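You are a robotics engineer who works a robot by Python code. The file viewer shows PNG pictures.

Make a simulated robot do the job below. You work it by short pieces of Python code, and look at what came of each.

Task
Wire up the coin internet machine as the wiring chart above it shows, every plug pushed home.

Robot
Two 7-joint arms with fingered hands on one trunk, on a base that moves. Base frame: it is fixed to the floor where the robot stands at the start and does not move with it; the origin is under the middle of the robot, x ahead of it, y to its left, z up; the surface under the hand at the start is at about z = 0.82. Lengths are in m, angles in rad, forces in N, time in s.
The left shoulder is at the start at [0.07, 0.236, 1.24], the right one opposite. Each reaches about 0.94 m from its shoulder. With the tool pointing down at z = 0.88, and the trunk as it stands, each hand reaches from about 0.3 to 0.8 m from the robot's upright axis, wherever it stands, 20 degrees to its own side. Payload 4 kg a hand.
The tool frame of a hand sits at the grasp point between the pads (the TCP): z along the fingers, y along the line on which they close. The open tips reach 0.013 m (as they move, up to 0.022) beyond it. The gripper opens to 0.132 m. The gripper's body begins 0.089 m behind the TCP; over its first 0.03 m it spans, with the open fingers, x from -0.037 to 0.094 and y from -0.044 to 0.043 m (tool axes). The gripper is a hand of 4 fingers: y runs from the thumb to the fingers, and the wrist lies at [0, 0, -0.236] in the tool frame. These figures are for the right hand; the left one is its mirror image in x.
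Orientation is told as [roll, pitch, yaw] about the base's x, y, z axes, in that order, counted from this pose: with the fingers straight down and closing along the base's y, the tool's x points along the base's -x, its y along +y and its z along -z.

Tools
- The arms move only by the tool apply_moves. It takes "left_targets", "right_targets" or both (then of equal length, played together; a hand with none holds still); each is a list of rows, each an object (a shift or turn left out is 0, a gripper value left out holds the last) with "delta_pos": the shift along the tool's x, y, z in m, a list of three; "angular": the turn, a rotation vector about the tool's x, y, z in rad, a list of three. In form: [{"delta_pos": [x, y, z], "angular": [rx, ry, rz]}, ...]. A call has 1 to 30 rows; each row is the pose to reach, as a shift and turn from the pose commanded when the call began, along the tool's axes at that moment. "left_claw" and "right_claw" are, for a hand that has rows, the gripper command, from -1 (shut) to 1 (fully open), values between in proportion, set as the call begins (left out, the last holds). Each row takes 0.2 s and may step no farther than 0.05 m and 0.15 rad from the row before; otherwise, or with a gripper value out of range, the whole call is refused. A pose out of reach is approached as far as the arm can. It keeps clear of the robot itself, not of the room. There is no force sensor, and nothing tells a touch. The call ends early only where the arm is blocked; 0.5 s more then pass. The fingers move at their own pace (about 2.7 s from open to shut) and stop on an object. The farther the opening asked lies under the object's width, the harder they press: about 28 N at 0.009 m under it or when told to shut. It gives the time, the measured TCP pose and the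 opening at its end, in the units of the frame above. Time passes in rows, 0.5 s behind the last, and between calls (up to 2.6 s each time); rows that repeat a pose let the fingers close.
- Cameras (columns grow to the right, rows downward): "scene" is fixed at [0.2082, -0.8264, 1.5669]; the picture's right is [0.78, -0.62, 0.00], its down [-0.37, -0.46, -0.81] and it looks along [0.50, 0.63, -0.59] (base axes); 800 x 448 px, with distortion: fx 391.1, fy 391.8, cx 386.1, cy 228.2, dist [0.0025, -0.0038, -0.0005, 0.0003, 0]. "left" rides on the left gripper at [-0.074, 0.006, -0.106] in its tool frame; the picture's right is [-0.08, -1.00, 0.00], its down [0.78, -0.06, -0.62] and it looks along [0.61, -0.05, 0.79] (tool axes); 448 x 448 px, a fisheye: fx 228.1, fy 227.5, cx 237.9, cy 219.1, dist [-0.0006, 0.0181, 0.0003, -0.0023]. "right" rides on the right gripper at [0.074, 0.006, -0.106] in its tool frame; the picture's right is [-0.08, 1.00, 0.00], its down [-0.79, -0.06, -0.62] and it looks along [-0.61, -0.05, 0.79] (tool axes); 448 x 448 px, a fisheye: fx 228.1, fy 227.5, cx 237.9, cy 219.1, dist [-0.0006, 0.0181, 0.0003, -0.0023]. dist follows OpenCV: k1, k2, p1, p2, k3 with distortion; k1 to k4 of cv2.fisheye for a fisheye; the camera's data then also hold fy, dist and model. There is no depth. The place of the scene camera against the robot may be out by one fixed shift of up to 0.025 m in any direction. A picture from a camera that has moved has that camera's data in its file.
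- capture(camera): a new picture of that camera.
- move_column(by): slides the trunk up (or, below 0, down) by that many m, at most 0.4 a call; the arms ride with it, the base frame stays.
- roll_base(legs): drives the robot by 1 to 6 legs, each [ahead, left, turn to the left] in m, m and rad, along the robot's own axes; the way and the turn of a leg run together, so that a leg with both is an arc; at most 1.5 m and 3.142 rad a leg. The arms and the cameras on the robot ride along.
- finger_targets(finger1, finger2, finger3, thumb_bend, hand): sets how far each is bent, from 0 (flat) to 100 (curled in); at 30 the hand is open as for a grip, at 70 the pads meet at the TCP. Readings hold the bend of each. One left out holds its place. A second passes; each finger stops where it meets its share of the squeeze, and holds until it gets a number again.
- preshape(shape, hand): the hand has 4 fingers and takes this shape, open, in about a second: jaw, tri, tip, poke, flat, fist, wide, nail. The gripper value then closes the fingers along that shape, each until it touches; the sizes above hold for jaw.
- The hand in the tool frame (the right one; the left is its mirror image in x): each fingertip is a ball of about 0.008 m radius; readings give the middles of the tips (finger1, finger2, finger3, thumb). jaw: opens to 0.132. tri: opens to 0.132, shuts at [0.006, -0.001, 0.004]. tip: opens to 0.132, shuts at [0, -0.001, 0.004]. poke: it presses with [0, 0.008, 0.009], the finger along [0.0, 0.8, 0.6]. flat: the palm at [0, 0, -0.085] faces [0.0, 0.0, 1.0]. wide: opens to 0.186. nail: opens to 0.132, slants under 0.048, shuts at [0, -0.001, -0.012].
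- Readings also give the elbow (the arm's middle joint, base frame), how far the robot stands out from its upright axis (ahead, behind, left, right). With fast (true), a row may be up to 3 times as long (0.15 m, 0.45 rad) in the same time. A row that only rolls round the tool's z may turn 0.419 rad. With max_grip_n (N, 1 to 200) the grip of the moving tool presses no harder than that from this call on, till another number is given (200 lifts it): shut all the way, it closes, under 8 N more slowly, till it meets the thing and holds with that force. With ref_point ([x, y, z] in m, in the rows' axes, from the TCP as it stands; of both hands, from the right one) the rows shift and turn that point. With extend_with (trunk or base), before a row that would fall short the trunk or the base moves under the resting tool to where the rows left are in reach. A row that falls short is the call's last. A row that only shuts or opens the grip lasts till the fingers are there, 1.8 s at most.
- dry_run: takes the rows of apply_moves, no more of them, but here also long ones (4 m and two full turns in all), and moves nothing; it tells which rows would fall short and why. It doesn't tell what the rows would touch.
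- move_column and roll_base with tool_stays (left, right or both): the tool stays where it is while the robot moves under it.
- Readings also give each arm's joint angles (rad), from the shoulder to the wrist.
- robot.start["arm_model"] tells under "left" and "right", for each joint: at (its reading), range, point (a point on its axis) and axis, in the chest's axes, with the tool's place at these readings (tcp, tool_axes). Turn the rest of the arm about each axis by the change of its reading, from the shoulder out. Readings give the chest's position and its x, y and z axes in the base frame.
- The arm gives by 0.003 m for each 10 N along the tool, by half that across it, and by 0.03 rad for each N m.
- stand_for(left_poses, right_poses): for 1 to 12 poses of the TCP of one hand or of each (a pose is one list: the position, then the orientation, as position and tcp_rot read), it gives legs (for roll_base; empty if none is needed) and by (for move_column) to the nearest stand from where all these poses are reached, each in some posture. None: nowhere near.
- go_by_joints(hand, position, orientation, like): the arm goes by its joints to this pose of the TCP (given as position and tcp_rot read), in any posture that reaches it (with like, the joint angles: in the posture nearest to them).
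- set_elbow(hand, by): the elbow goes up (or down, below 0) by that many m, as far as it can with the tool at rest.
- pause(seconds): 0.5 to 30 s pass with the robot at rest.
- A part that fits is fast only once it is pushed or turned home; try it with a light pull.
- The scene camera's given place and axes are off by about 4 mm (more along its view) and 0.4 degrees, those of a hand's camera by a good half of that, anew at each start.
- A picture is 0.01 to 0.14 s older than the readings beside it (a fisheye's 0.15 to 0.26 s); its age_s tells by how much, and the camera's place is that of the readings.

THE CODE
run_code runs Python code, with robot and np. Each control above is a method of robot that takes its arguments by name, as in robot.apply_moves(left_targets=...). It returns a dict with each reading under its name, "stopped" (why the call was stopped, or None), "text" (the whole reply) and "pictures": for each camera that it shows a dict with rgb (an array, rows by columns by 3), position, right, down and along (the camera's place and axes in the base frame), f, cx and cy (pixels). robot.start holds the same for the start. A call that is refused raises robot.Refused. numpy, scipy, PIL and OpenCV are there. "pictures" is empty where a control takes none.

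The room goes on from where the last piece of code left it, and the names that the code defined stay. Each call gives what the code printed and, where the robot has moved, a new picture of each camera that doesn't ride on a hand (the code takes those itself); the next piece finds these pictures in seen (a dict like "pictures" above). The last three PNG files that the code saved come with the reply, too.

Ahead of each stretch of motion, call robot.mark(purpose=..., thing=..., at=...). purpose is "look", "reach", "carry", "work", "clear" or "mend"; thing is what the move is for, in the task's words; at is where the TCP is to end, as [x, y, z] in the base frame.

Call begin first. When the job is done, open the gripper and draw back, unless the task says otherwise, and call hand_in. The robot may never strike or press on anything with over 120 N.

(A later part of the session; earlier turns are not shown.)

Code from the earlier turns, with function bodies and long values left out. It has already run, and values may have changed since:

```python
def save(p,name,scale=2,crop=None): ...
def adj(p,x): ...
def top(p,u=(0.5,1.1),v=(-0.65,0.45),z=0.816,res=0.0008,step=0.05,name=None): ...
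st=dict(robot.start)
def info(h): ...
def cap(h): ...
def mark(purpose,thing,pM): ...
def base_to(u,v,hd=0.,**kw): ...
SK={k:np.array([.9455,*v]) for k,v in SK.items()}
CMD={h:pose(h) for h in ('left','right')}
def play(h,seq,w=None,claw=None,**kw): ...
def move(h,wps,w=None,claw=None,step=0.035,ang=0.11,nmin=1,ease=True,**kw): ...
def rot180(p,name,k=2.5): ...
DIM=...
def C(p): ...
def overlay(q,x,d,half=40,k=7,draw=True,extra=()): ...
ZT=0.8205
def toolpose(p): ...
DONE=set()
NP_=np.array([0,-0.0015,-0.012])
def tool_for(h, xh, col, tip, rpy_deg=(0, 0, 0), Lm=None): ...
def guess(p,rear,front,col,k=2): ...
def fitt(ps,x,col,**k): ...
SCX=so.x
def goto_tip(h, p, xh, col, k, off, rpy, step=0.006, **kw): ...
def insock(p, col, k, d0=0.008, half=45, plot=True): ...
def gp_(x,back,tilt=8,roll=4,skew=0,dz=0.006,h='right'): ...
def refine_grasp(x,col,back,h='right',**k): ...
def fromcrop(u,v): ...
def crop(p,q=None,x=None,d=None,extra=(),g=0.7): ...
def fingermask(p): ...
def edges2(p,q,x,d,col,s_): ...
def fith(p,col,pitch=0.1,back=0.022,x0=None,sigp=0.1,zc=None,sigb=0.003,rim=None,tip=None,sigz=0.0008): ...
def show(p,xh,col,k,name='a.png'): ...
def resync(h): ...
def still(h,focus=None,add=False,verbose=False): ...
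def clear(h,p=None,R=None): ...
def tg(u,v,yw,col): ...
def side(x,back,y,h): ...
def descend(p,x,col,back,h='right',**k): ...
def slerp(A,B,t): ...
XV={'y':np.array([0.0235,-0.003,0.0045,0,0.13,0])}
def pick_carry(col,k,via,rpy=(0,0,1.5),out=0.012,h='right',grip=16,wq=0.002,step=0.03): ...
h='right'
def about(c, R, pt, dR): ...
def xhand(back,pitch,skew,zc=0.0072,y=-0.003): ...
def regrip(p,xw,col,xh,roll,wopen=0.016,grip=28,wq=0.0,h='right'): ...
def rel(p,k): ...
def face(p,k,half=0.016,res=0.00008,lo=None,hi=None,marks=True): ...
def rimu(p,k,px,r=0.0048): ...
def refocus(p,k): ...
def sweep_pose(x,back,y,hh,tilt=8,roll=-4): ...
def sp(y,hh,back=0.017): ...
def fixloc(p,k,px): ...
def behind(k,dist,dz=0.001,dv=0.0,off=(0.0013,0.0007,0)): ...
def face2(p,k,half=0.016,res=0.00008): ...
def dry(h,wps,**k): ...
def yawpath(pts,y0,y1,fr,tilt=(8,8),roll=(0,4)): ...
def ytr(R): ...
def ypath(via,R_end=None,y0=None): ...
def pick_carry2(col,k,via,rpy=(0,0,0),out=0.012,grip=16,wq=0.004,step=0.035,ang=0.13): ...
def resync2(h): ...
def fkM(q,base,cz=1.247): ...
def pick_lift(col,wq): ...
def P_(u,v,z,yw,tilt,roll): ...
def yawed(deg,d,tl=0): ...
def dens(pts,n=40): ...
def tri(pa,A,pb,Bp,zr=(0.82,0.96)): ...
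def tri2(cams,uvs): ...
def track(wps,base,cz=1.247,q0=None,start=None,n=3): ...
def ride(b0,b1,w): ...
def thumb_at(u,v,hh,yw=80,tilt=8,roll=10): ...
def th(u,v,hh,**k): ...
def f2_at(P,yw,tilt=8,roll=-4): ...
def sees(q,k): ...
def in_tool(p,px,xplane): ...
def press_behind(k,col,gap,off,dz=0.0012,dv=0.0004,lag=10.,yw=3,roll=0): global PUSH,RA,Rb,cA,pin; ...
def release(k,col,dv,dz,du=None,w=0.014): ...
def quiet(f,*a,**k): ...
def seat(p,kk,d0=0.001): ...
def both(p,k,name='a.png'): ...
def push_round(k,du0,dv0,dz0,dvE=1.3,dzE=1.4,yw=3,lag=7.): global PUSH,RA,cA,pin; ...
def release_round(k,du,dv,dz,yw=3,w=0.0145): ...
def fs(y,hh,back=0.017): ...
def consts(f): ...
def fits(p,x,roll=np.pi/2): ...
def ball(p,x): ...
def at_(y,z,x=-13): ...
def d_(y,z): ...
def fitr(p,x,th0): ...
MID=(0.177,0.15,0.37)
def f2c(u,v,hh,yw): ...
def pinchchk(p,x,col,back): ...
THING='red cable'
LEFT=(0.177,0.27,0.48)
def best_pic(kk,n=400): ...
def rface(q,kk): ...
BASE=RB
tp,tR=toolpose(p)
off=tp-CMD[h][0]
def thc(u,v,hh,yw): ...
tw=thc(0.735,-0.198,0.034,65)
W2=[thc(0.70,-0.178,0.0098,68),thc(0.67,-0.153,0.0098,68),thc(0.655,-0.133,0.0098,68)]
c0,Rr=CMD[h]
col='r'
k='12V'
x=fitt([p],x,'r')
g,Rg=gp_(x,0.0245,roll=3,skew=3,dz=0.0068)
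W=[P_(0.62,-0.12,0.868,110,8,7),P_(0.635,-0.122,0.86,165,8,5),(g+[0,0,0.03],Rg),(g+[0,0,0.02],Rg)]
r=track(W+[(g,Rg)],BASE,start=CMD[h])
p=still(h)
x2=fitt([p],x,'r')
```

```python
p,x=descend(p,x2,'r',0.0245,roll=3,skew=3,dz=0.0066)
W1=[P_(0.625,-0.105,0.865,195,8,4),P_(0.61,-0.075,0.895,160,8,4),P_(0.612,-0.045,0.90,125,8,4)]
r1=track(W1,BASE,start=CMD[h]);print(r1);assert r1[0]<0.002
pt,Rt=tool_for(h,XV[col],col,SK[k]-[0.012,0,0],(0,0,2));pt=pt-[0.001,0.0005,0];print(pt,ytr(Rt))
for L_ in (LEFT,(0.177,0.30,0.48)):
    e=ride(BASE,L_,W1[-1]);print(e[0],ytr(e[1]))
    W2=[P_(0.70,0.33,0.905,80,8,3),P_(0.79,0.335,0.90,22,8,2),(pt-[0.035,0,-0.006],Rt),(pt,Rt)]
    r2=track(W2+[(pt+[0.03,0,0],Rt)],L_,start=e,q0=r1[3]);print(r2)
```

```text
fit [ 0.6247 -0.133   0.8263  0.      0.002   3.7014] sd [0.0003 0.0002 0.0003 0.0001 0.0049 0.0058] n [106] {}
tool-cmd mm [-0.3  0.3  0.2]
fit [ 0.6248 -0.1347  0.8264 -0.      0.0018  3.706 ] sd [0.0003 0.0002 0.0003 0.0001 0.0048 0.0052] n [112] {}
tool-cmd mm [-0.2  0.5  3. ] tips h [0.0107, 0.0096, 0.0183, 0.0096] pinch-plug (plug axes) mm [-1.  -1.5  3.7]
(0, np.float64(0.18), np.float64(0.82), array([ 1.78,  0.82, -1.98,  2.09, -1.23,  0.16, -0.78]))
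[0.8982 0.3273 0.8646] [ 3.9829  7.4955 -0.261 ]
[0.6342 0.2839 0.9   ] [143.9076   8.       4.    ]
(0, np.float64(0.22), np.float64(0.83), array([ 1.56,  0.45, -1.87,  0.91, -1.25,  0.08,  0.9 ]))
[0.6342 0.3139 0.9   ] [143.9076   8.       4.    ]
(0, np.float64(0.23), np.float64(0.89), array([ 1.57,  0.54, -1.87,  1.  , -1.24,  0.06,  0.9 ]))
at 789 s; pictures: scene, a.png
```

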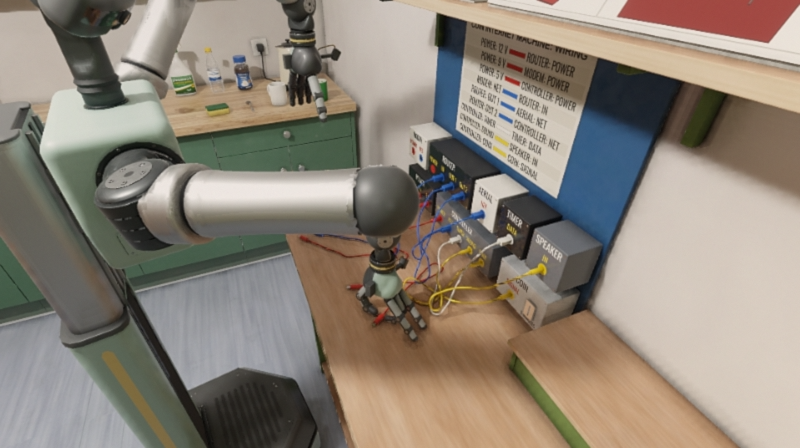

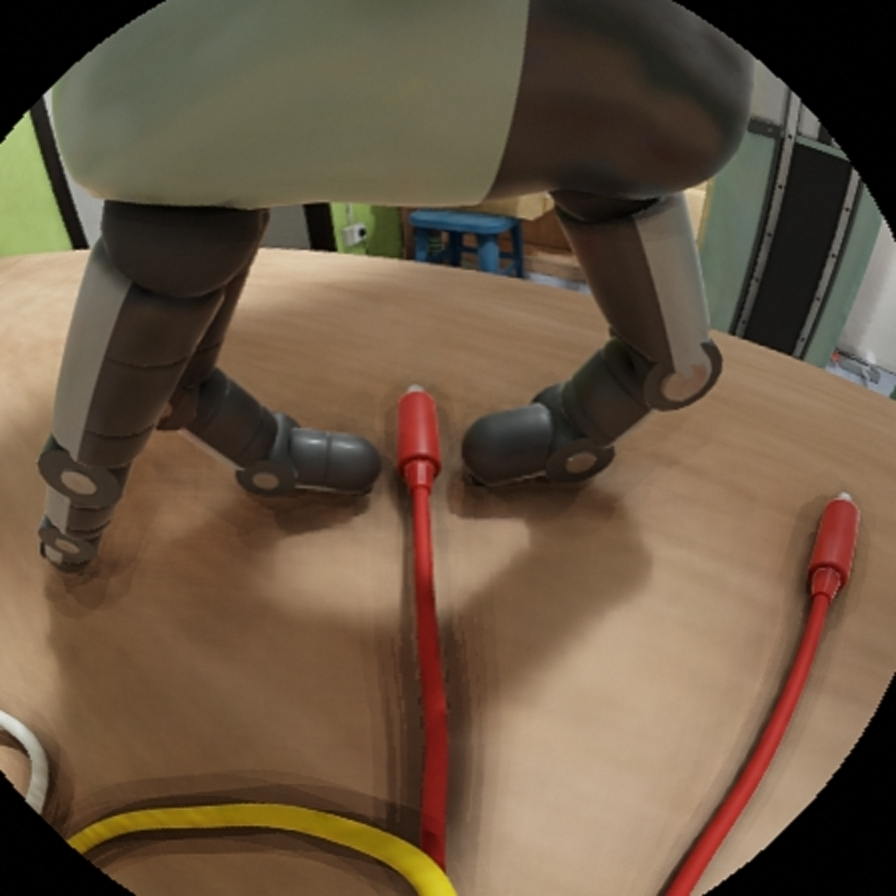

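```python
play(h,[CMD[h]],w=0.002,max_grip_n=5);print('shut',st['right_grip_width'])
mark('carry',THING,pt)
g=CMD[h][0].copy();move(h,[(g+[0,0,0.016],None)],step=0.008,ease=False);print('lifted',st['right_grip_width'])
p=cap(h);rot180(p,'a.png',1.5)
if st['right_grip_width']>0.004:
    move(h,W1,step=0.035,ang=0.13,w=0.002,max_grip_n=14);info(h)
    p=cap(h);rot180(p,'b.png',1.5)
    pl=cap('left');top(pl,u=(0.48,1.0),v=(-0.3,0.42),z=ZT+0.003,res=0.0007,name='c.png')
```

```text
shut 0.0076
lifted 0.0066
right t 795.0 M [ 0.6106 -0.0457  0.9002] rpy [ 0.073  -0.141   2.1772] w 0.0054 bend [18.0, 74.0, 26.0, 90.0] q [ 1.84  0.83 -2.02  2.12 -1.22  0.18 -0.78] elb [ 0.5587 -0.3239  1.2983]
at 795 s; pictures: scene, a.png, b.png, c.png
```

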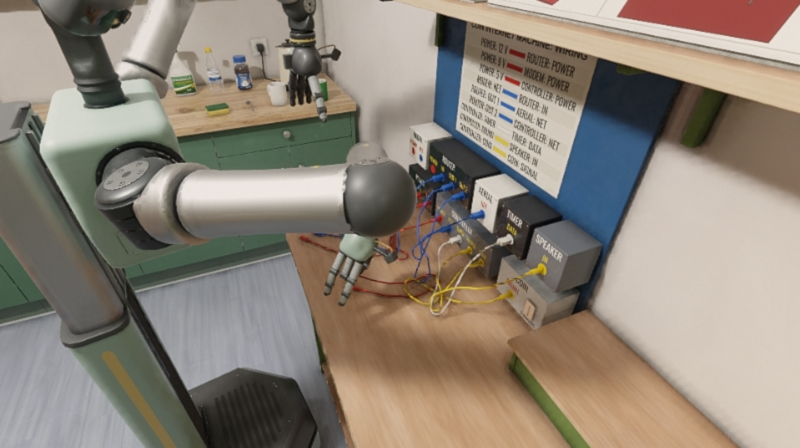

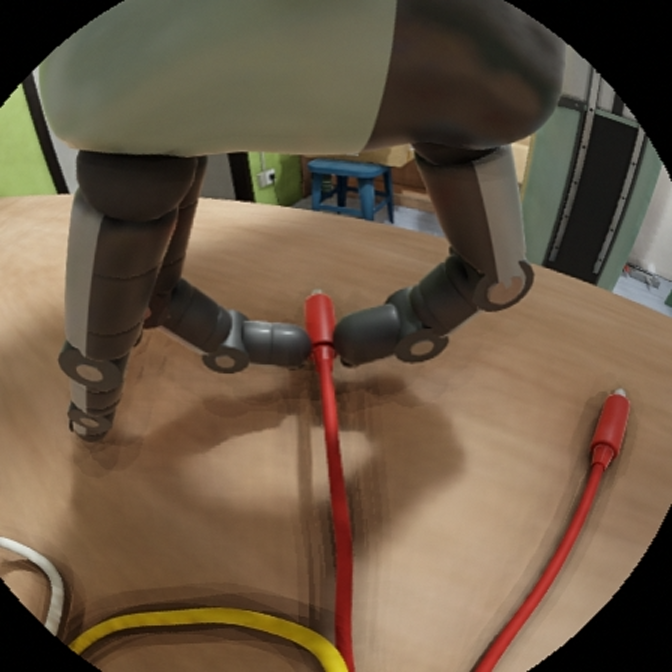

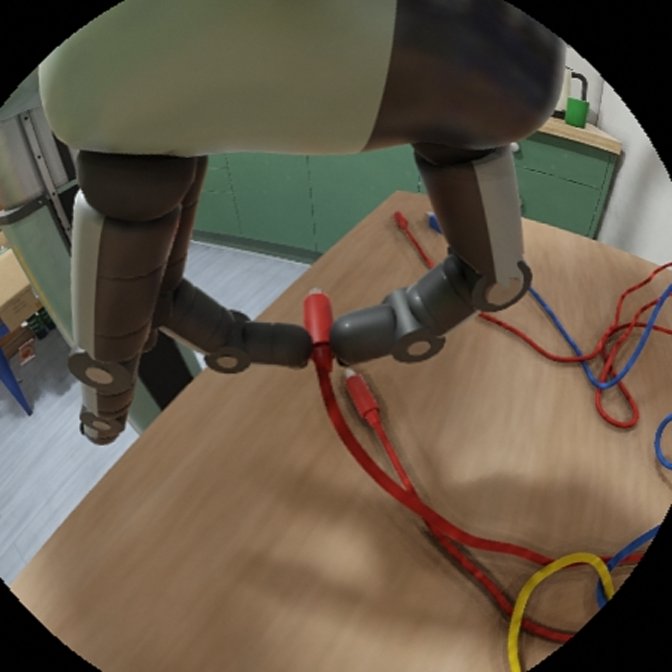

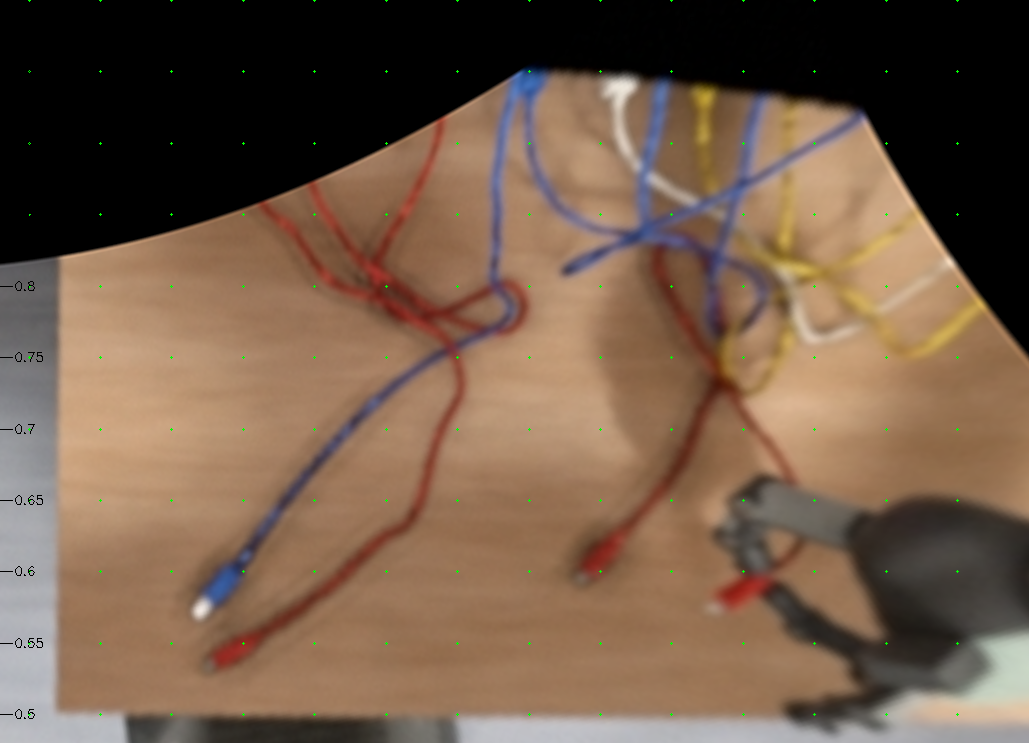

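```python
base_to(*LEFT);BASE=LEFT;resync2(h);info(h)
p=cap(h);rot180(p,'b.png',1.5)
ps=adj(cap('scene'),SCX);top(ps,u=(0.48,1.0),v=(-0.35,0.42),z=ZT+0.003,res=0.0007,name='c.png')
```

```text
base M [0.1766 0.2666 0.    ] 0.4651849872731944
right t 797.0 M [0.6374 0.2693 0.9015] rpy [ 0.07   -0.14    2.4842] w 0.0054 bend [18.0, 74.0, 26.0, 91.0] q [ 1.84  0.84 -2.02  2.12 -1.22  0.17 -0.77] elb [ 0.6726 -0.015   1.2965]
at 797 s; pictures: scene, b.png, c.png
```

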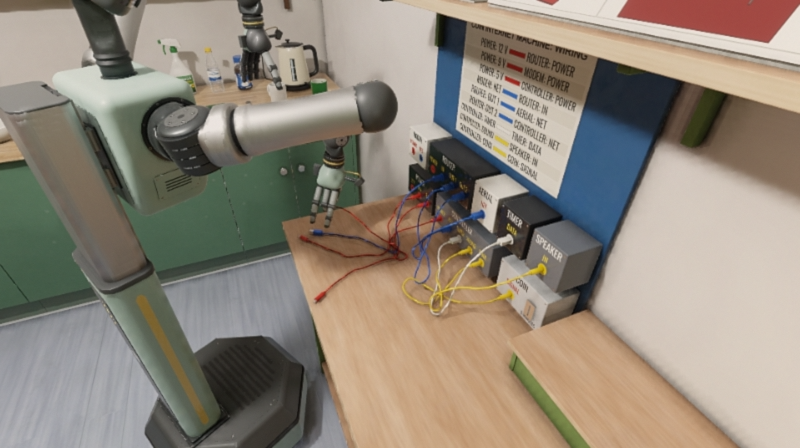

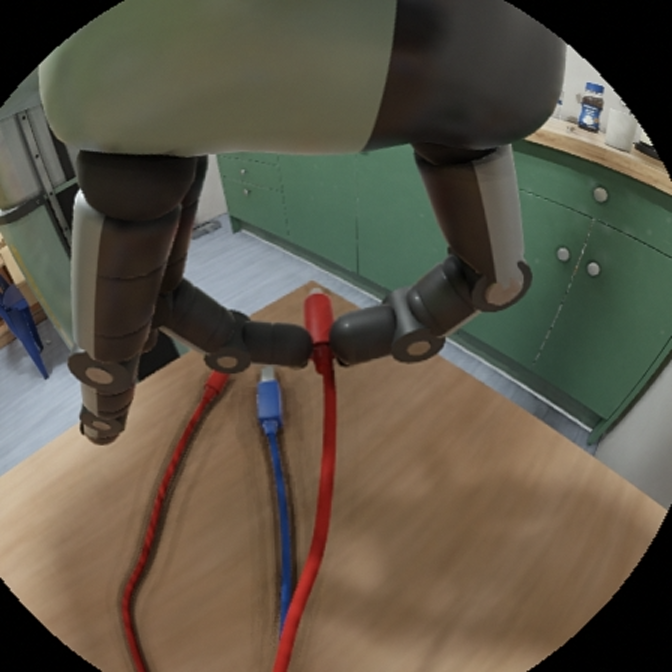

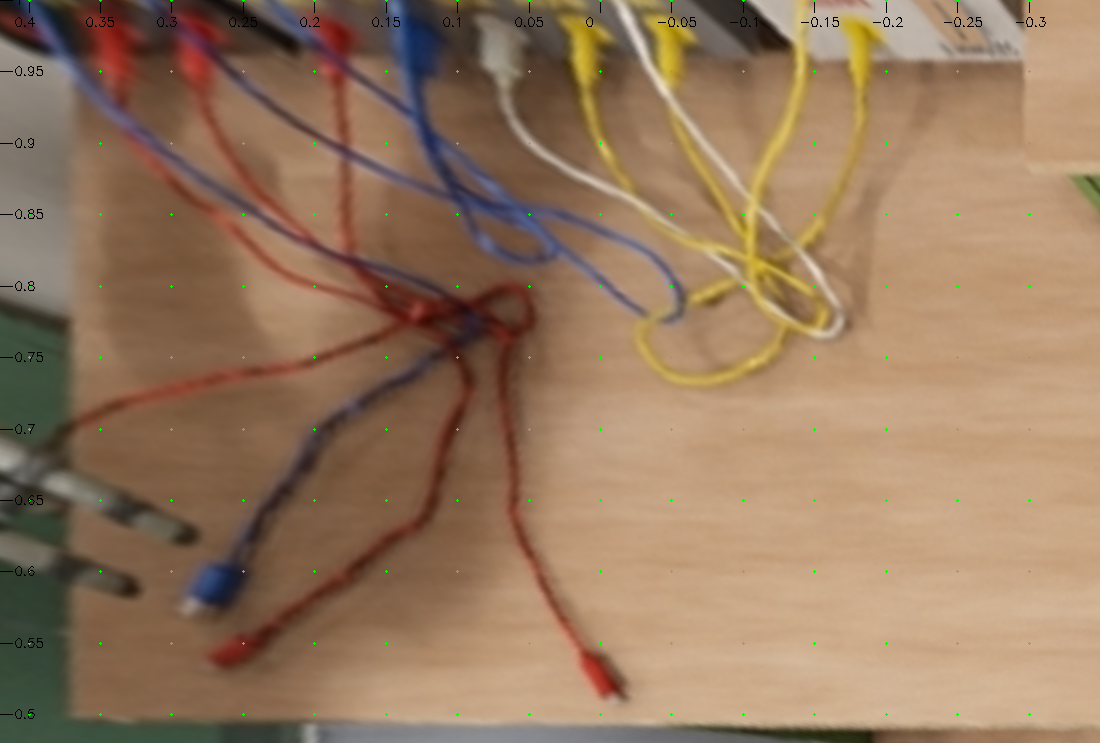

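```python
W2=[P_(0.69,0.335,0.905,90,8,3),P_(0.785,0.345,0.90,25,8,2),(pt-[0.035,-0.003,-0.006],Rt),(pt,Rt)]
r=track(W2,BASE,start=CMD[h]);assert r[0]<0.002
move(h,W2,step=0.03,ang=0.13);info(h)
p=still(h,k,add=True,verbose=True);rot180(p,'b.png',2)
xh=fith(p,col,0.13,0.0245,x0=XV[col]);show(p,xh,col,k)
```

```text
right t 802.3 M [0.8975 0.3259 0.8629] rpy [-0.007  -0.131   0.0722] w 0.0053 bend [18.0, 74.0, 26.0, 91.0] q [ 1.61  0.52 -1.89  1.16 -1.25  0.03  1.05] elb [0.6969 0.0973 1.2462]
rings [('12V', 61, 0.0121)] n [-0.0001  0.0001 -0.0001  0.0001  0.0002  0.0001]
in hand [ 0.0248 -0.0036  0.0045] deg [ 0.   8.7 -1.9] sd deg [0.  1.1 0.7] back 0.0251 z at pinch 0.0083 (0.0078) n 54
tip-socket mm [-11.8  -1.5  -1.4] plug deg [-0.1  1.1  2.1] tool-cmd mm [ 0.1 -0.7 -1. ]
at 803 s; pictures: scene, b.png, a.png
```

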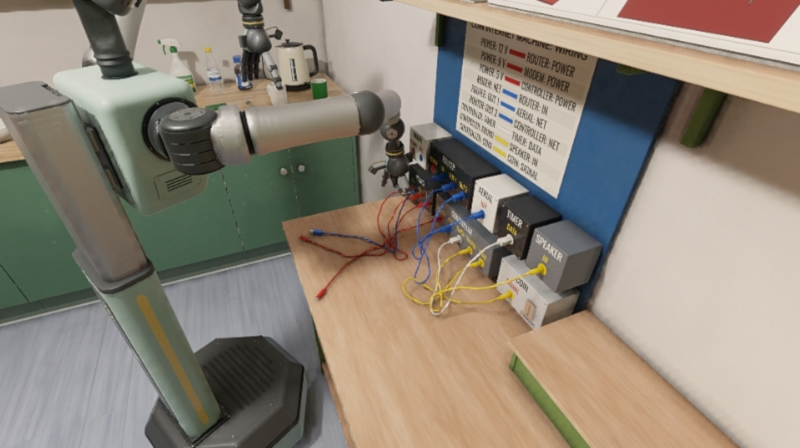

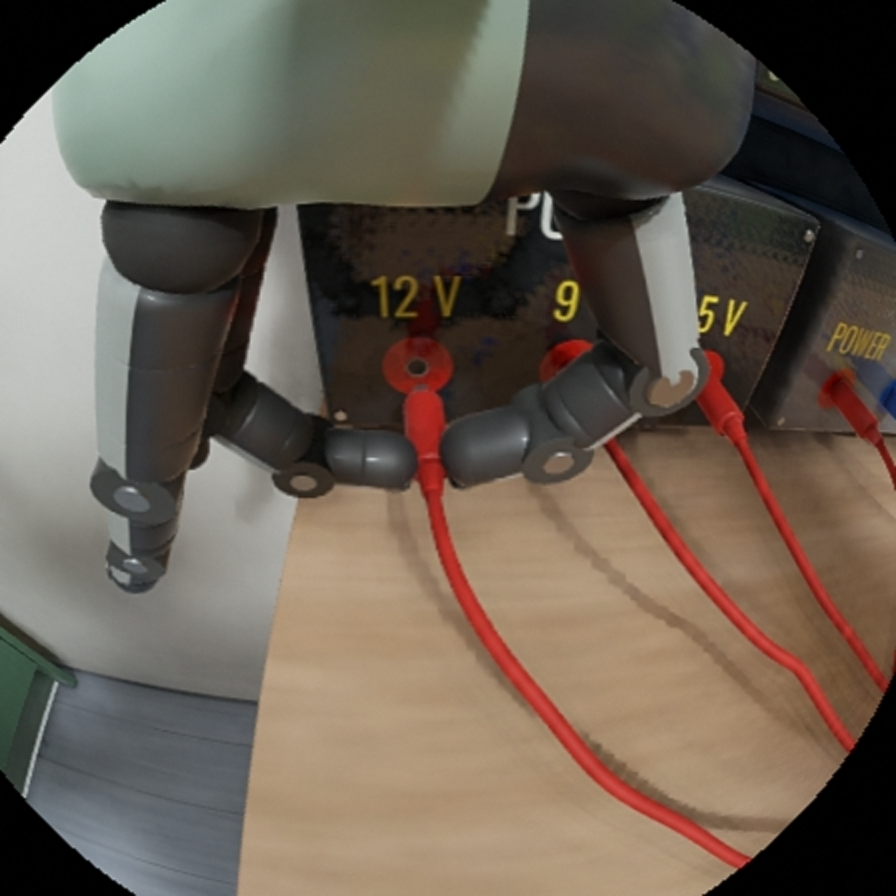

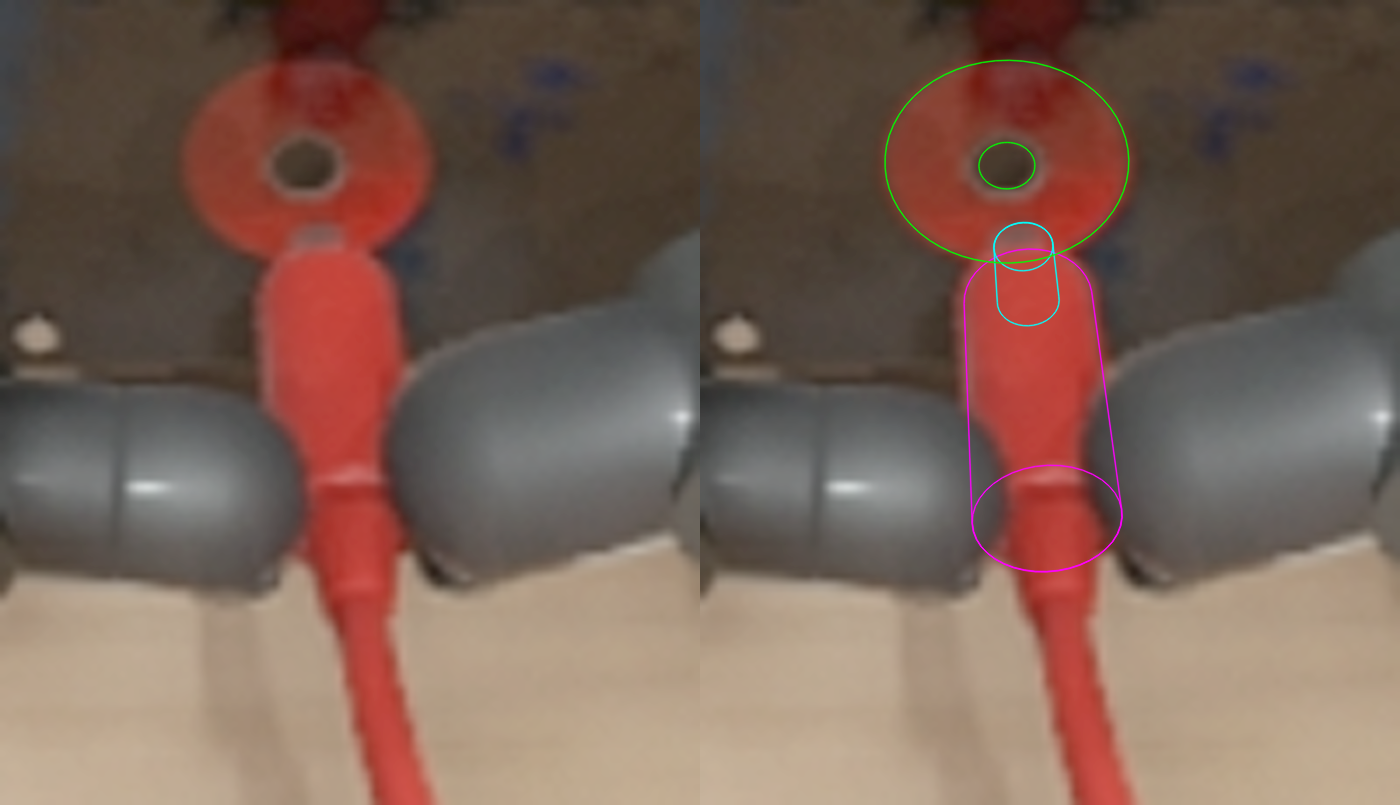

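```python
mark('work',THING,SK[k]-[0.025,0,0.008])
goto_tip(h,p,xh,col,k,[-0.0022,-0.0004,0.0002],(0,0.8,1.0))
p=still(h,k,verbose=True);xh=fith(p,col,0.15,0.025,x0=xh);e=show(p,xh,col,k);print(clear(h,*toolpose(p)),st['right_grip_width'])
```

```text
rings [('12V', 59, 0.0121)] n [-0.     -0.0003  0.0001 -0.0003 -0.0001 -0.0004]
in hand [ 0.0242 -0.0041  0.0057] deg [-0.   5.1 -5.1] sd deg [0.  2.3 1.1] back 0.0243 z at pinch 0.0078 (0.0078) n 48
tip-socket mm [-2.7 -1.5  1.9] plug deg [ 0.5 -2.7 -2.2] tool-cmd mm [ 0.4 -0.8 -0.9]
[53.5 29.   7.9 27.4] 0.0053
at 804 s; pictures: scene, a.png
```

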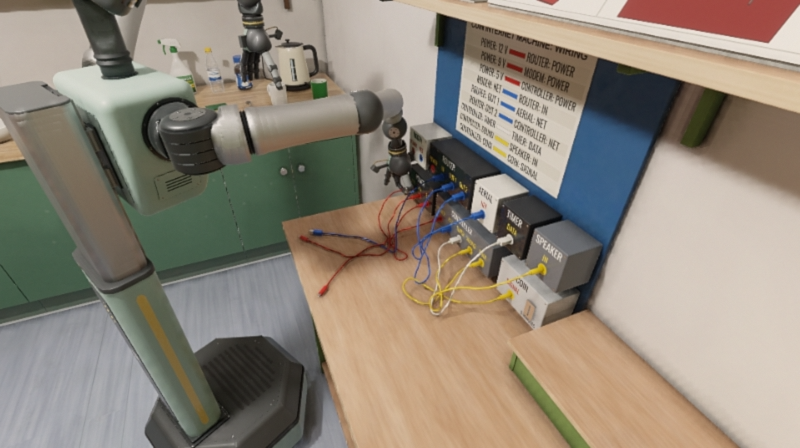

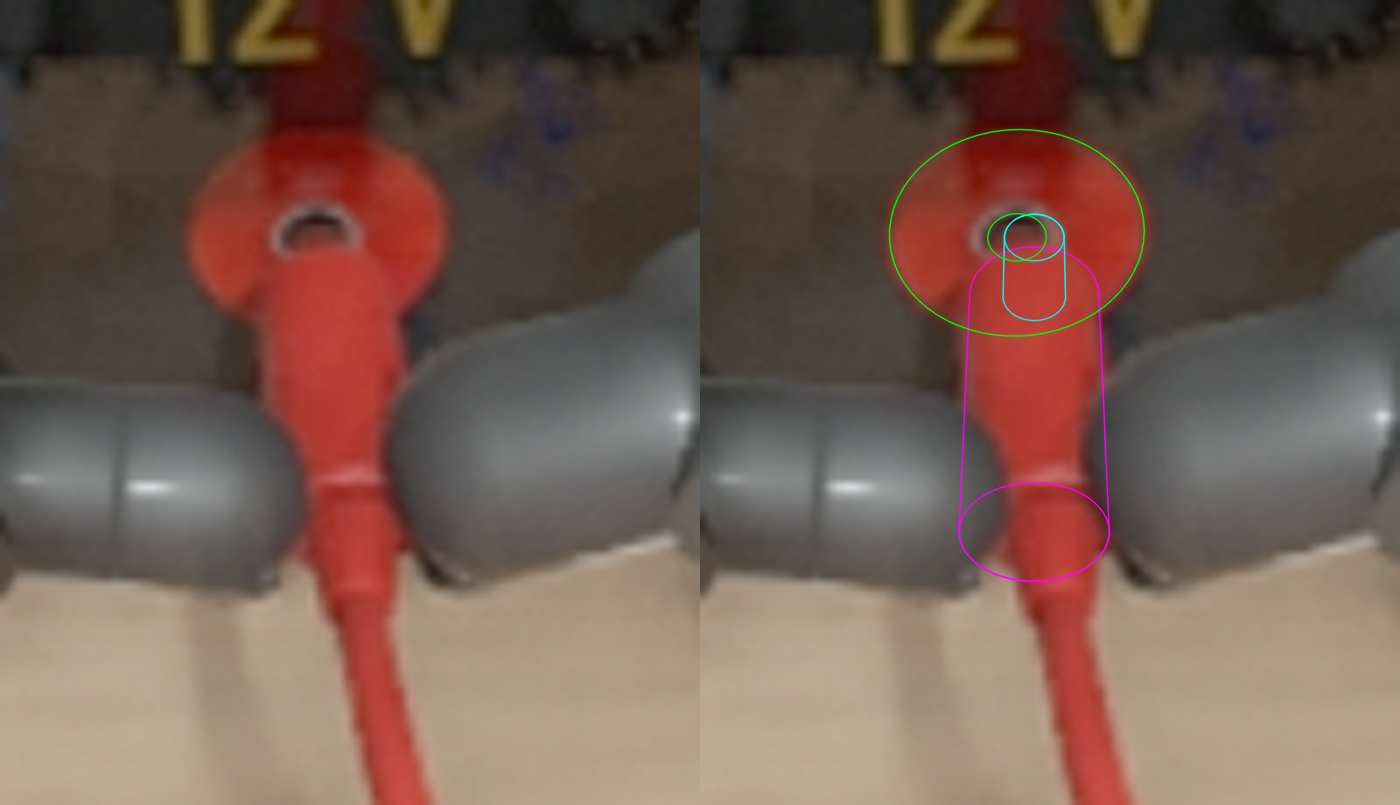

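```python
cA,RA=CMD[h];cA=cA.copy();pin=cA+RA@NP_
play(h,[yawed(0,[1,0.3,0.1]),yawed(0,[3.2,0.3,0.1]),yawed(0,[5.2,0.3,0.3])])
play(h,[yawed(0.7,[7,0.7,1.0],-0.3),yawed(1.5,[9.5,1.3,1.9],-0.7),yawed(2,[12,0.9,2.4],-1.1)],w=0.0,max_grip_n=24)
p=still(h,k,verbose=True);print(rel(p,k),clear(h,*toolpose(p)),((toolpose(p)[0]-CMD[h][0])*1000).round(1),st['right_grip_width'])
xw=insock(p,'r',k,d0=0.003);both(p,k,'b.png')
```

```text
rings [('12V', 60, 0.0121)] n [ 0.0003  0.0002  0.0003  0.     -0.0006  0.0003]
[-28.8  -0.1   5.3] [49.2 21.6  3.5 19.7] [-4.3 -2.  -2.5] 0.0033
12V gap mm 3.6 (sd 0.6) pitch -5.3 (sd 2.1) yaw -0.5 n 55
12V cam rel [-114.    0.   90.]
12V cam rel [-114.    0.   90.]
at 807 s; pictures: scene, a.png, b.png
```

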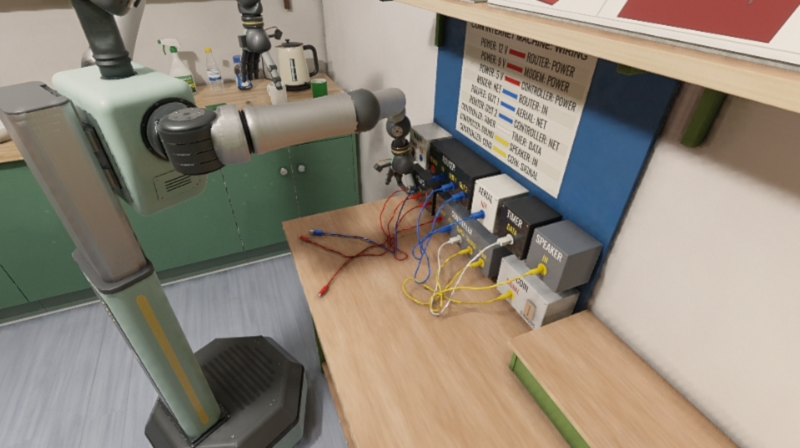

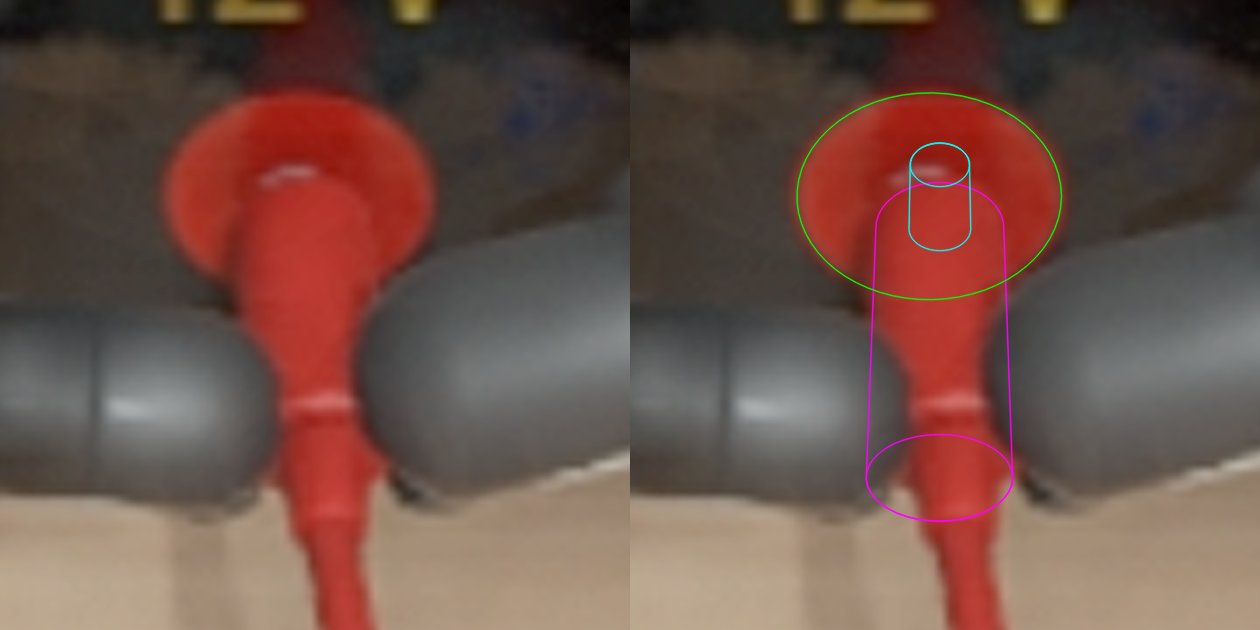

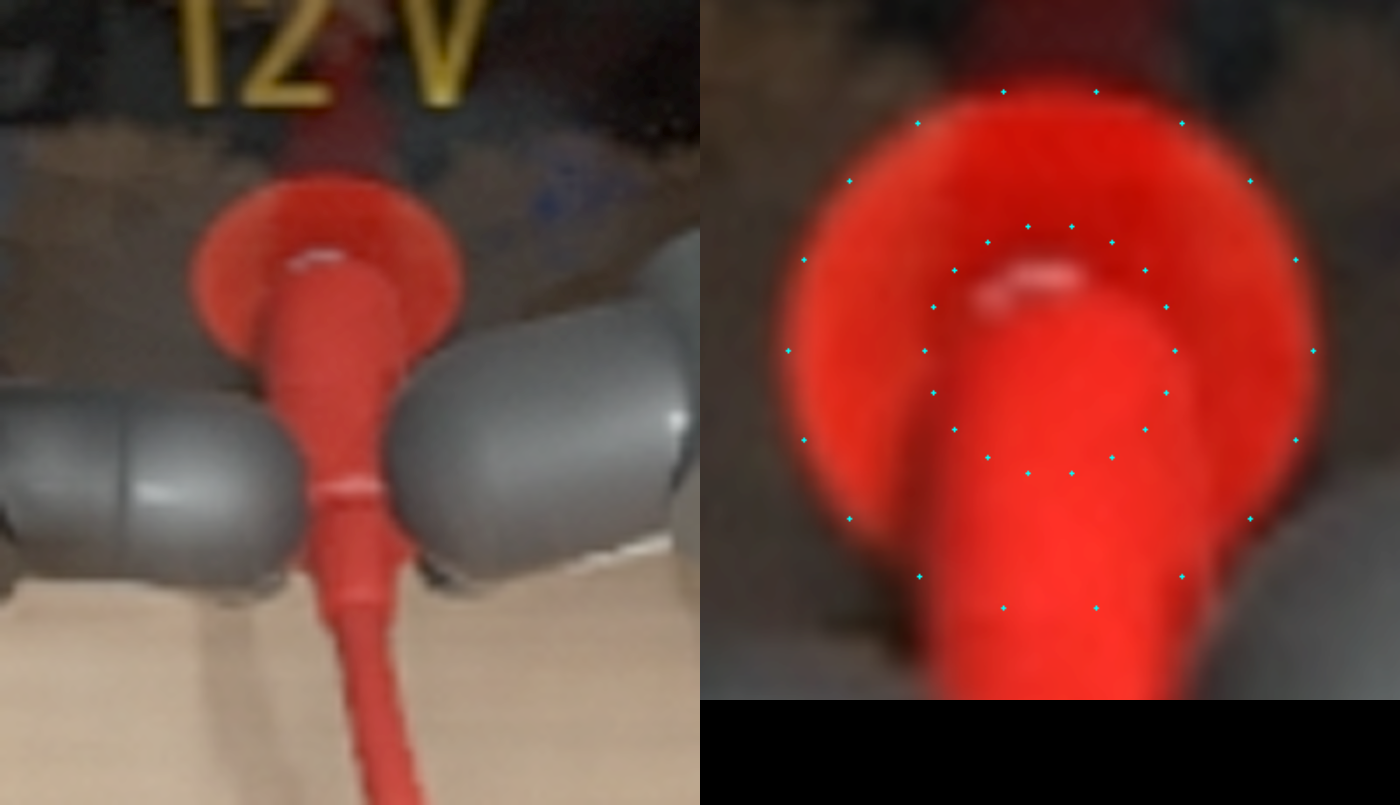

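```python
PUSH=18.5
play(h,[yawed(2,[14,1.9,2.1],-1.3),yawed(2,[16.3,2.3,2.0],-1.7),yawed(2,[PUSH,1.8,2.1],-2)])
p=still(h,k,verbose=True);print(rel(p,k),clear(h,*toolpose(p)),((toolpose(p)[0]-CMD[h][0])*1000).round(1),st['right_grip_width'])
xw=insock(p,'r',k,d0=0.001,plot=False);both(p,k,'b.png')
```

```text
rings [('12V', 53, 0.012)] n [ 0.0001  0.0002  0.      0.0002 -0.0001  0.0002]
[-24.4   1.1   5.2] [45.5 17.3 -0.3 15.2] [-6.3 -1.7 -2.3] 0.0033
12V gap mm -0.8 (sd 1.0) pitch -1.4 (sd 3.2) yaw -0.6 n 43
12V cam rel [-109.    1.   90.]
12V cam rel [-109.    1.   90.]
at 808 s; pictures: scene, b.png
```

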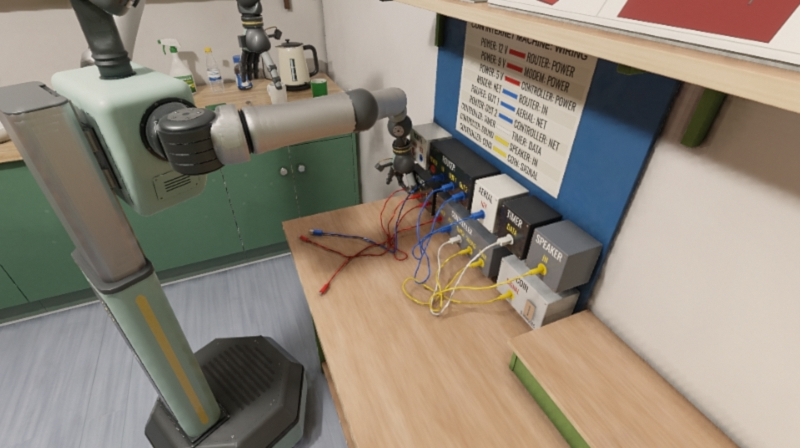

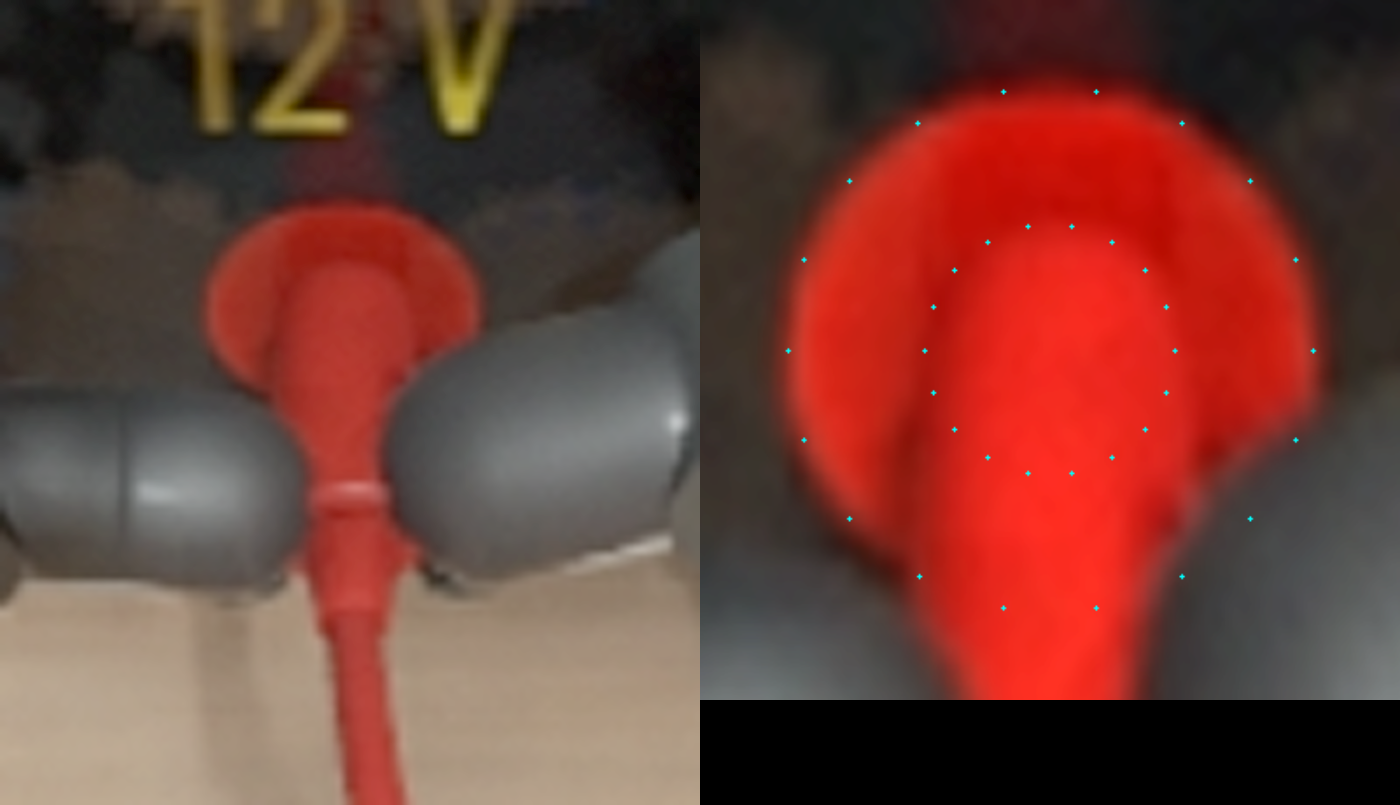

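```python
mark('clear',THING,CMD[h][0]-[0.005,0,0])
p=release_round(k,PUSH-5,0.6,0.4,yw=2,w=0.0145)
ps=adj(cap('scene'),SCX);top(ps,u=(0.48,1.0),v=(-0.2,0.42),z=ZT+0.004,res=0.0006,name='c.png');rot180(p,'b.png',2)
```

```text
rings [('12V', 52, 0.0121)] n [ 0.0004  0.0009  0.0003  0.0005 -0.0006  0.0008]
[-22.8   1.1   5.9] [ 0.2 -0.4  0.2]
12V gap mm 1.2 (sd 0.7) pitch 2.3 (sd 1.9) yaw -0.5 n 82
12V cam rel [-109.    1.   89.]
12V cam rel [-109.    1.   89.]
at 811 s; pictures: scene, a.png, c.png, b.png
```

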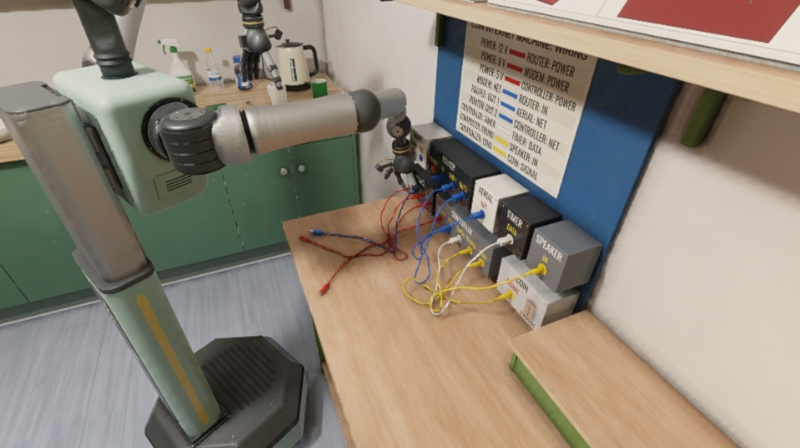

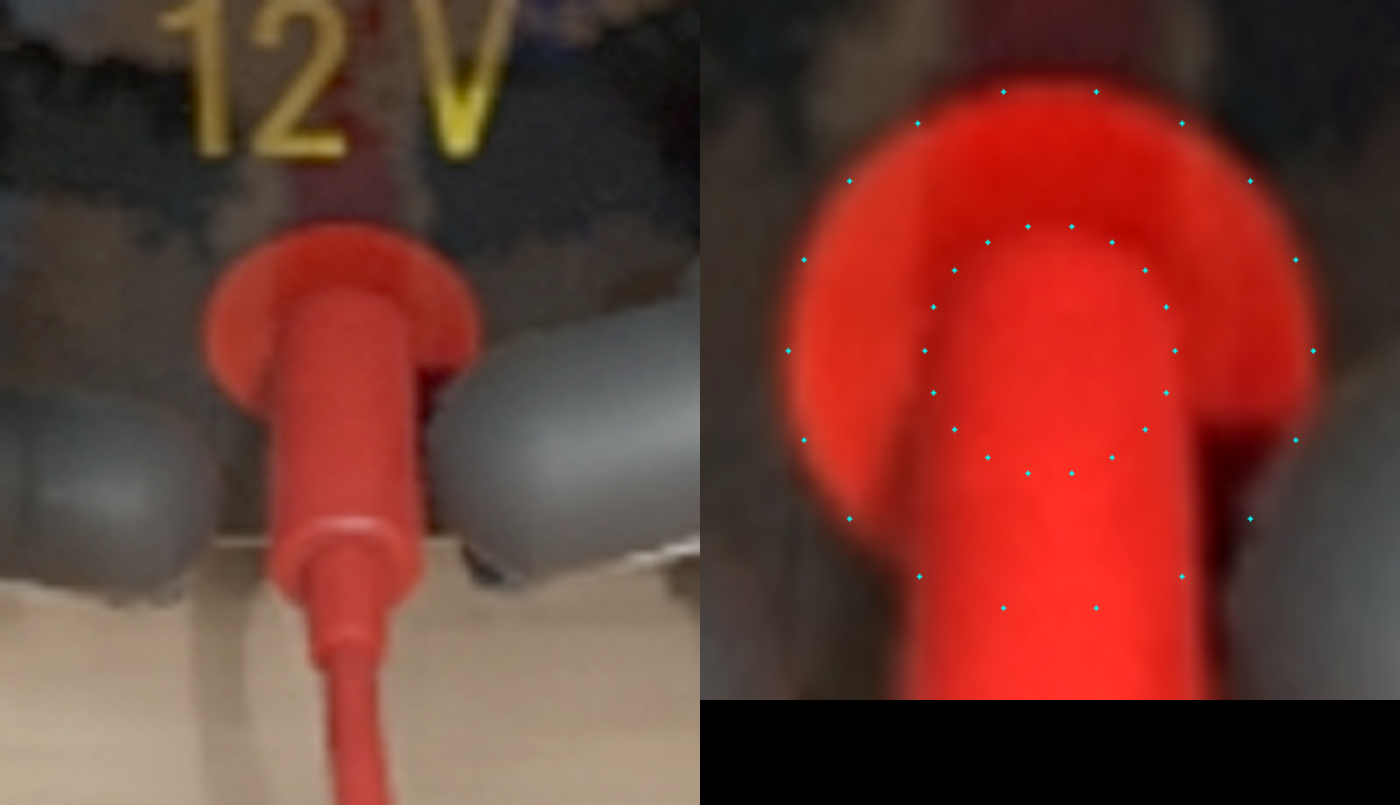

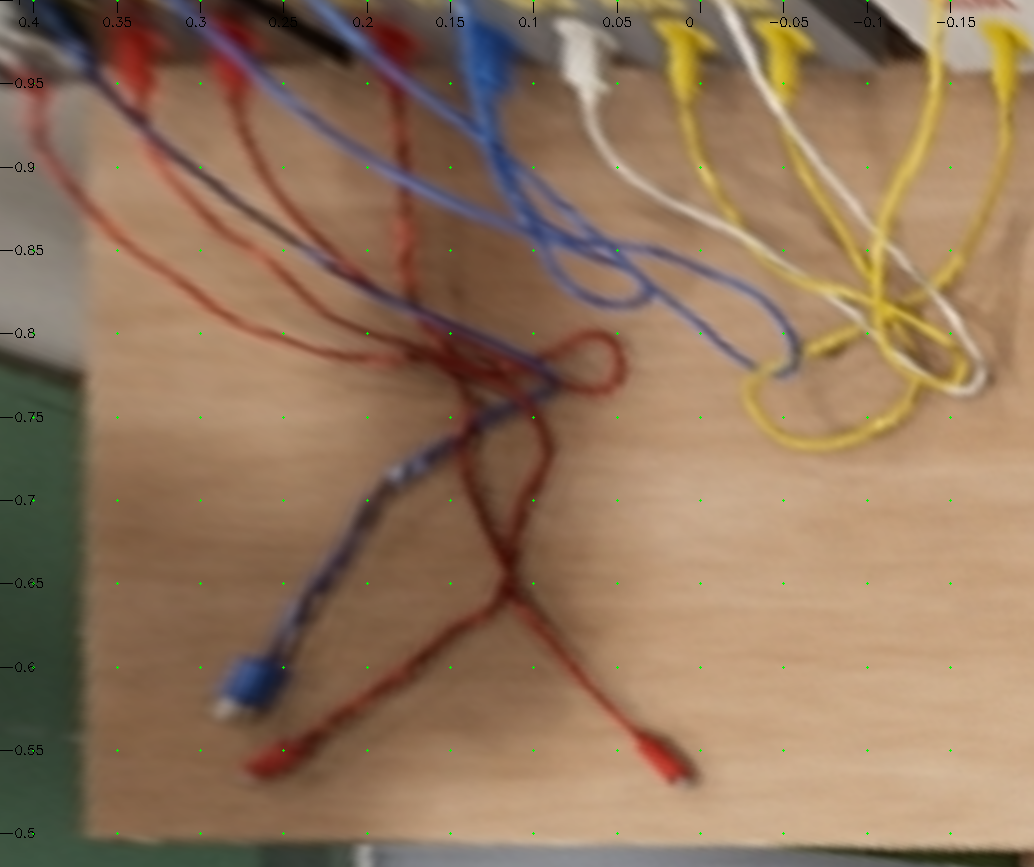

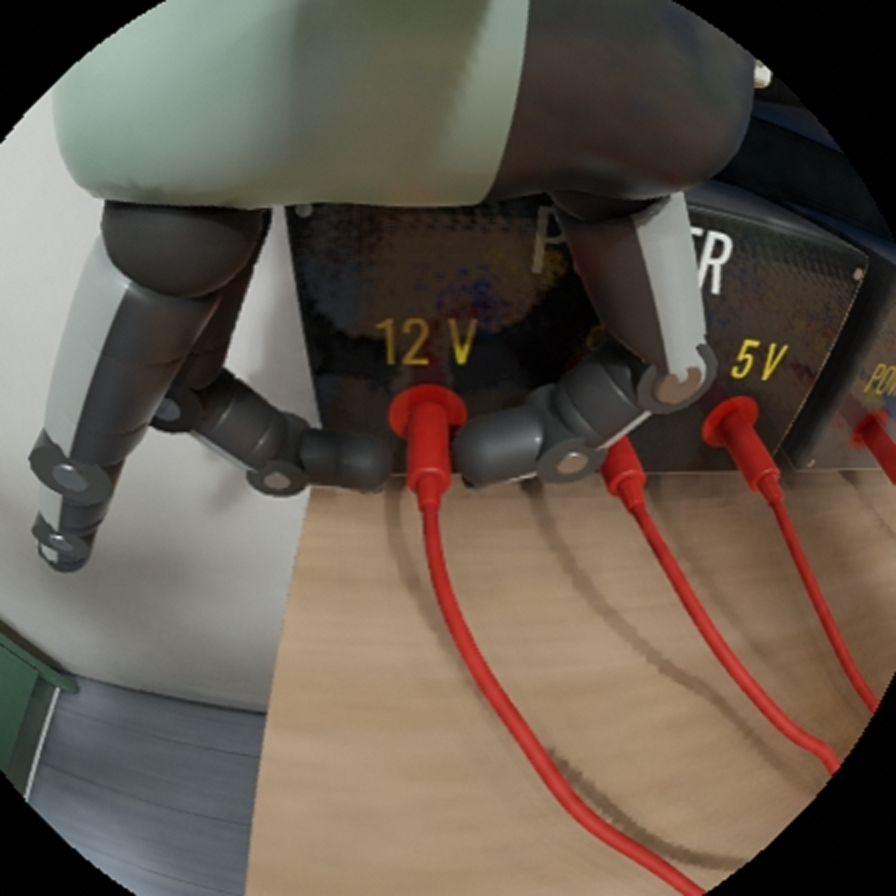

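```python
DONE.add('12V');k='rPOW'
xg=np.array([0.536,0.012,ZT+0.006,0,0,np.radians(224)])
g,Rg=gp_(xg,0.025,roll=3,skew=3,dz=0.0066)
pt,Rt=tool_for(h,XV[col],col,SK[k]-[0.012,0,0],(0,0,2));pt=pt-[0.001,0.0005,0]
A=[P_(0.80,0.33,0.92,20,8,3),P_(0.68,0.28,0.93,90,8,5)]
for B in [LEFT,(0.177,0.21,0.37),MID,(0.177,0.18,0.3),(0.177,0.2,0.25),(0.177,0.22,0.3)]:
    r0=track(A,BASE,start=CMD[h]);e=ride(BASE,B,A[-1])
    r1=track([P_(0.58,0.07,0.89,180,8,4),(g+[0,0,0.02],Rg),(g,Rg)],B,start=e,q0=r0[3])
    r2=track([P_(0.58,0.08,0.88,190,8,4),P_(0.64,0.19,0.95,110,8,4),P_(0.75,0.215,1.0,35,8,3),(pt-[0.035,0,-0.006],Rt),(pt,Rt),(pt+[0.03,0,0],Rt)],B,start=(g,Rg),q0=r1[3])
    print(B,e[0].round(2),r1,r2,sep='\n   ')
```

```text
(0.177, 0.27, 0.48)
   [0.68 0.28 0.93]
   (np.float64(0.0275), np.float64(0.0), np.float64(1.54), array([ 0.87,  1.51, -1.41,  2.42, -1.39, -0.39, -2.59]))
   (np.float64(0.0121), np.float64(0.0), np.float64(1.51), array([ 1.96,  0.78, -2.08,  1.27, -1.35,  0.22,  0.87]))
(0.177, 0.21, 0.37)
   [0.68 0.16 0.93]
   (0, np.float64(0.1), np.float64(1.09), array([ 1.53,  1.08, -2.05,  2.36, -1.35, -0.3 , -2.33]))
   (0, np.float64(0.12), np.float64(1.08), array([ 1.89,  0.43, -2.09,  1.03, -1.31,  0.34,  0.89]))
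(0.177, 0.15, 0.37)
   [0.68 0.1  0.93]
   (0, np.float64(0.16), np.float64(0.95), array([ 1.59,  0.84, -2.1 ,  2.31, -1.29, -0.24, -2.15]))
   (0, np.float64(0.15), np.float64(0.84), array([ 1.85,  0.25, -2.11,  0.85, -1.31,  0.41,  0.9 ]))
(0.177, 0.18, 0.3)
   [0.67 0.1  0.93]
   (0, np.float64(0.16), np.float64(0.95), array([ 1.6 ,  0.85, -2.1 ,  2.29, -1.29, -0.24, -2.25]))
   (0, np.float64(0.16), np.float64(0.85), array([ 1.84,  0.2 , -2.12,  0.79, -1.31,  0.43,  0.84]))
(0.177, 0.2, 0.25)
   [0.67 0.1  0.93]
   (0, np.float64(0.16), np.float64(0.95), array([ 1.6 ,  0.85, -2.11,  2.27, -1.29, -0.24, -2.32]))
   (0, np.float64(0.16), np.float64(0.85), array([ 1.83,  0.15, -2.13,  0.74, -1.31,  0.46,  0.79]))
(0.177, 0.22, 0.3)
   [0.67 0.14 0.93]
   (0, np.float64(0.12), np.float64(1.01), array([ 1.56,  1.01, -2.07,  2.32, -1.33, -0.28, -2.37]))
   (0, np.float64(0.14), np.float64(1.01), array([ 1.86,  0.32, -2.09,  0.92, -1.31,  0.38,  0.84]))
at 811 s; pictures: none, as the robot has not moved
```

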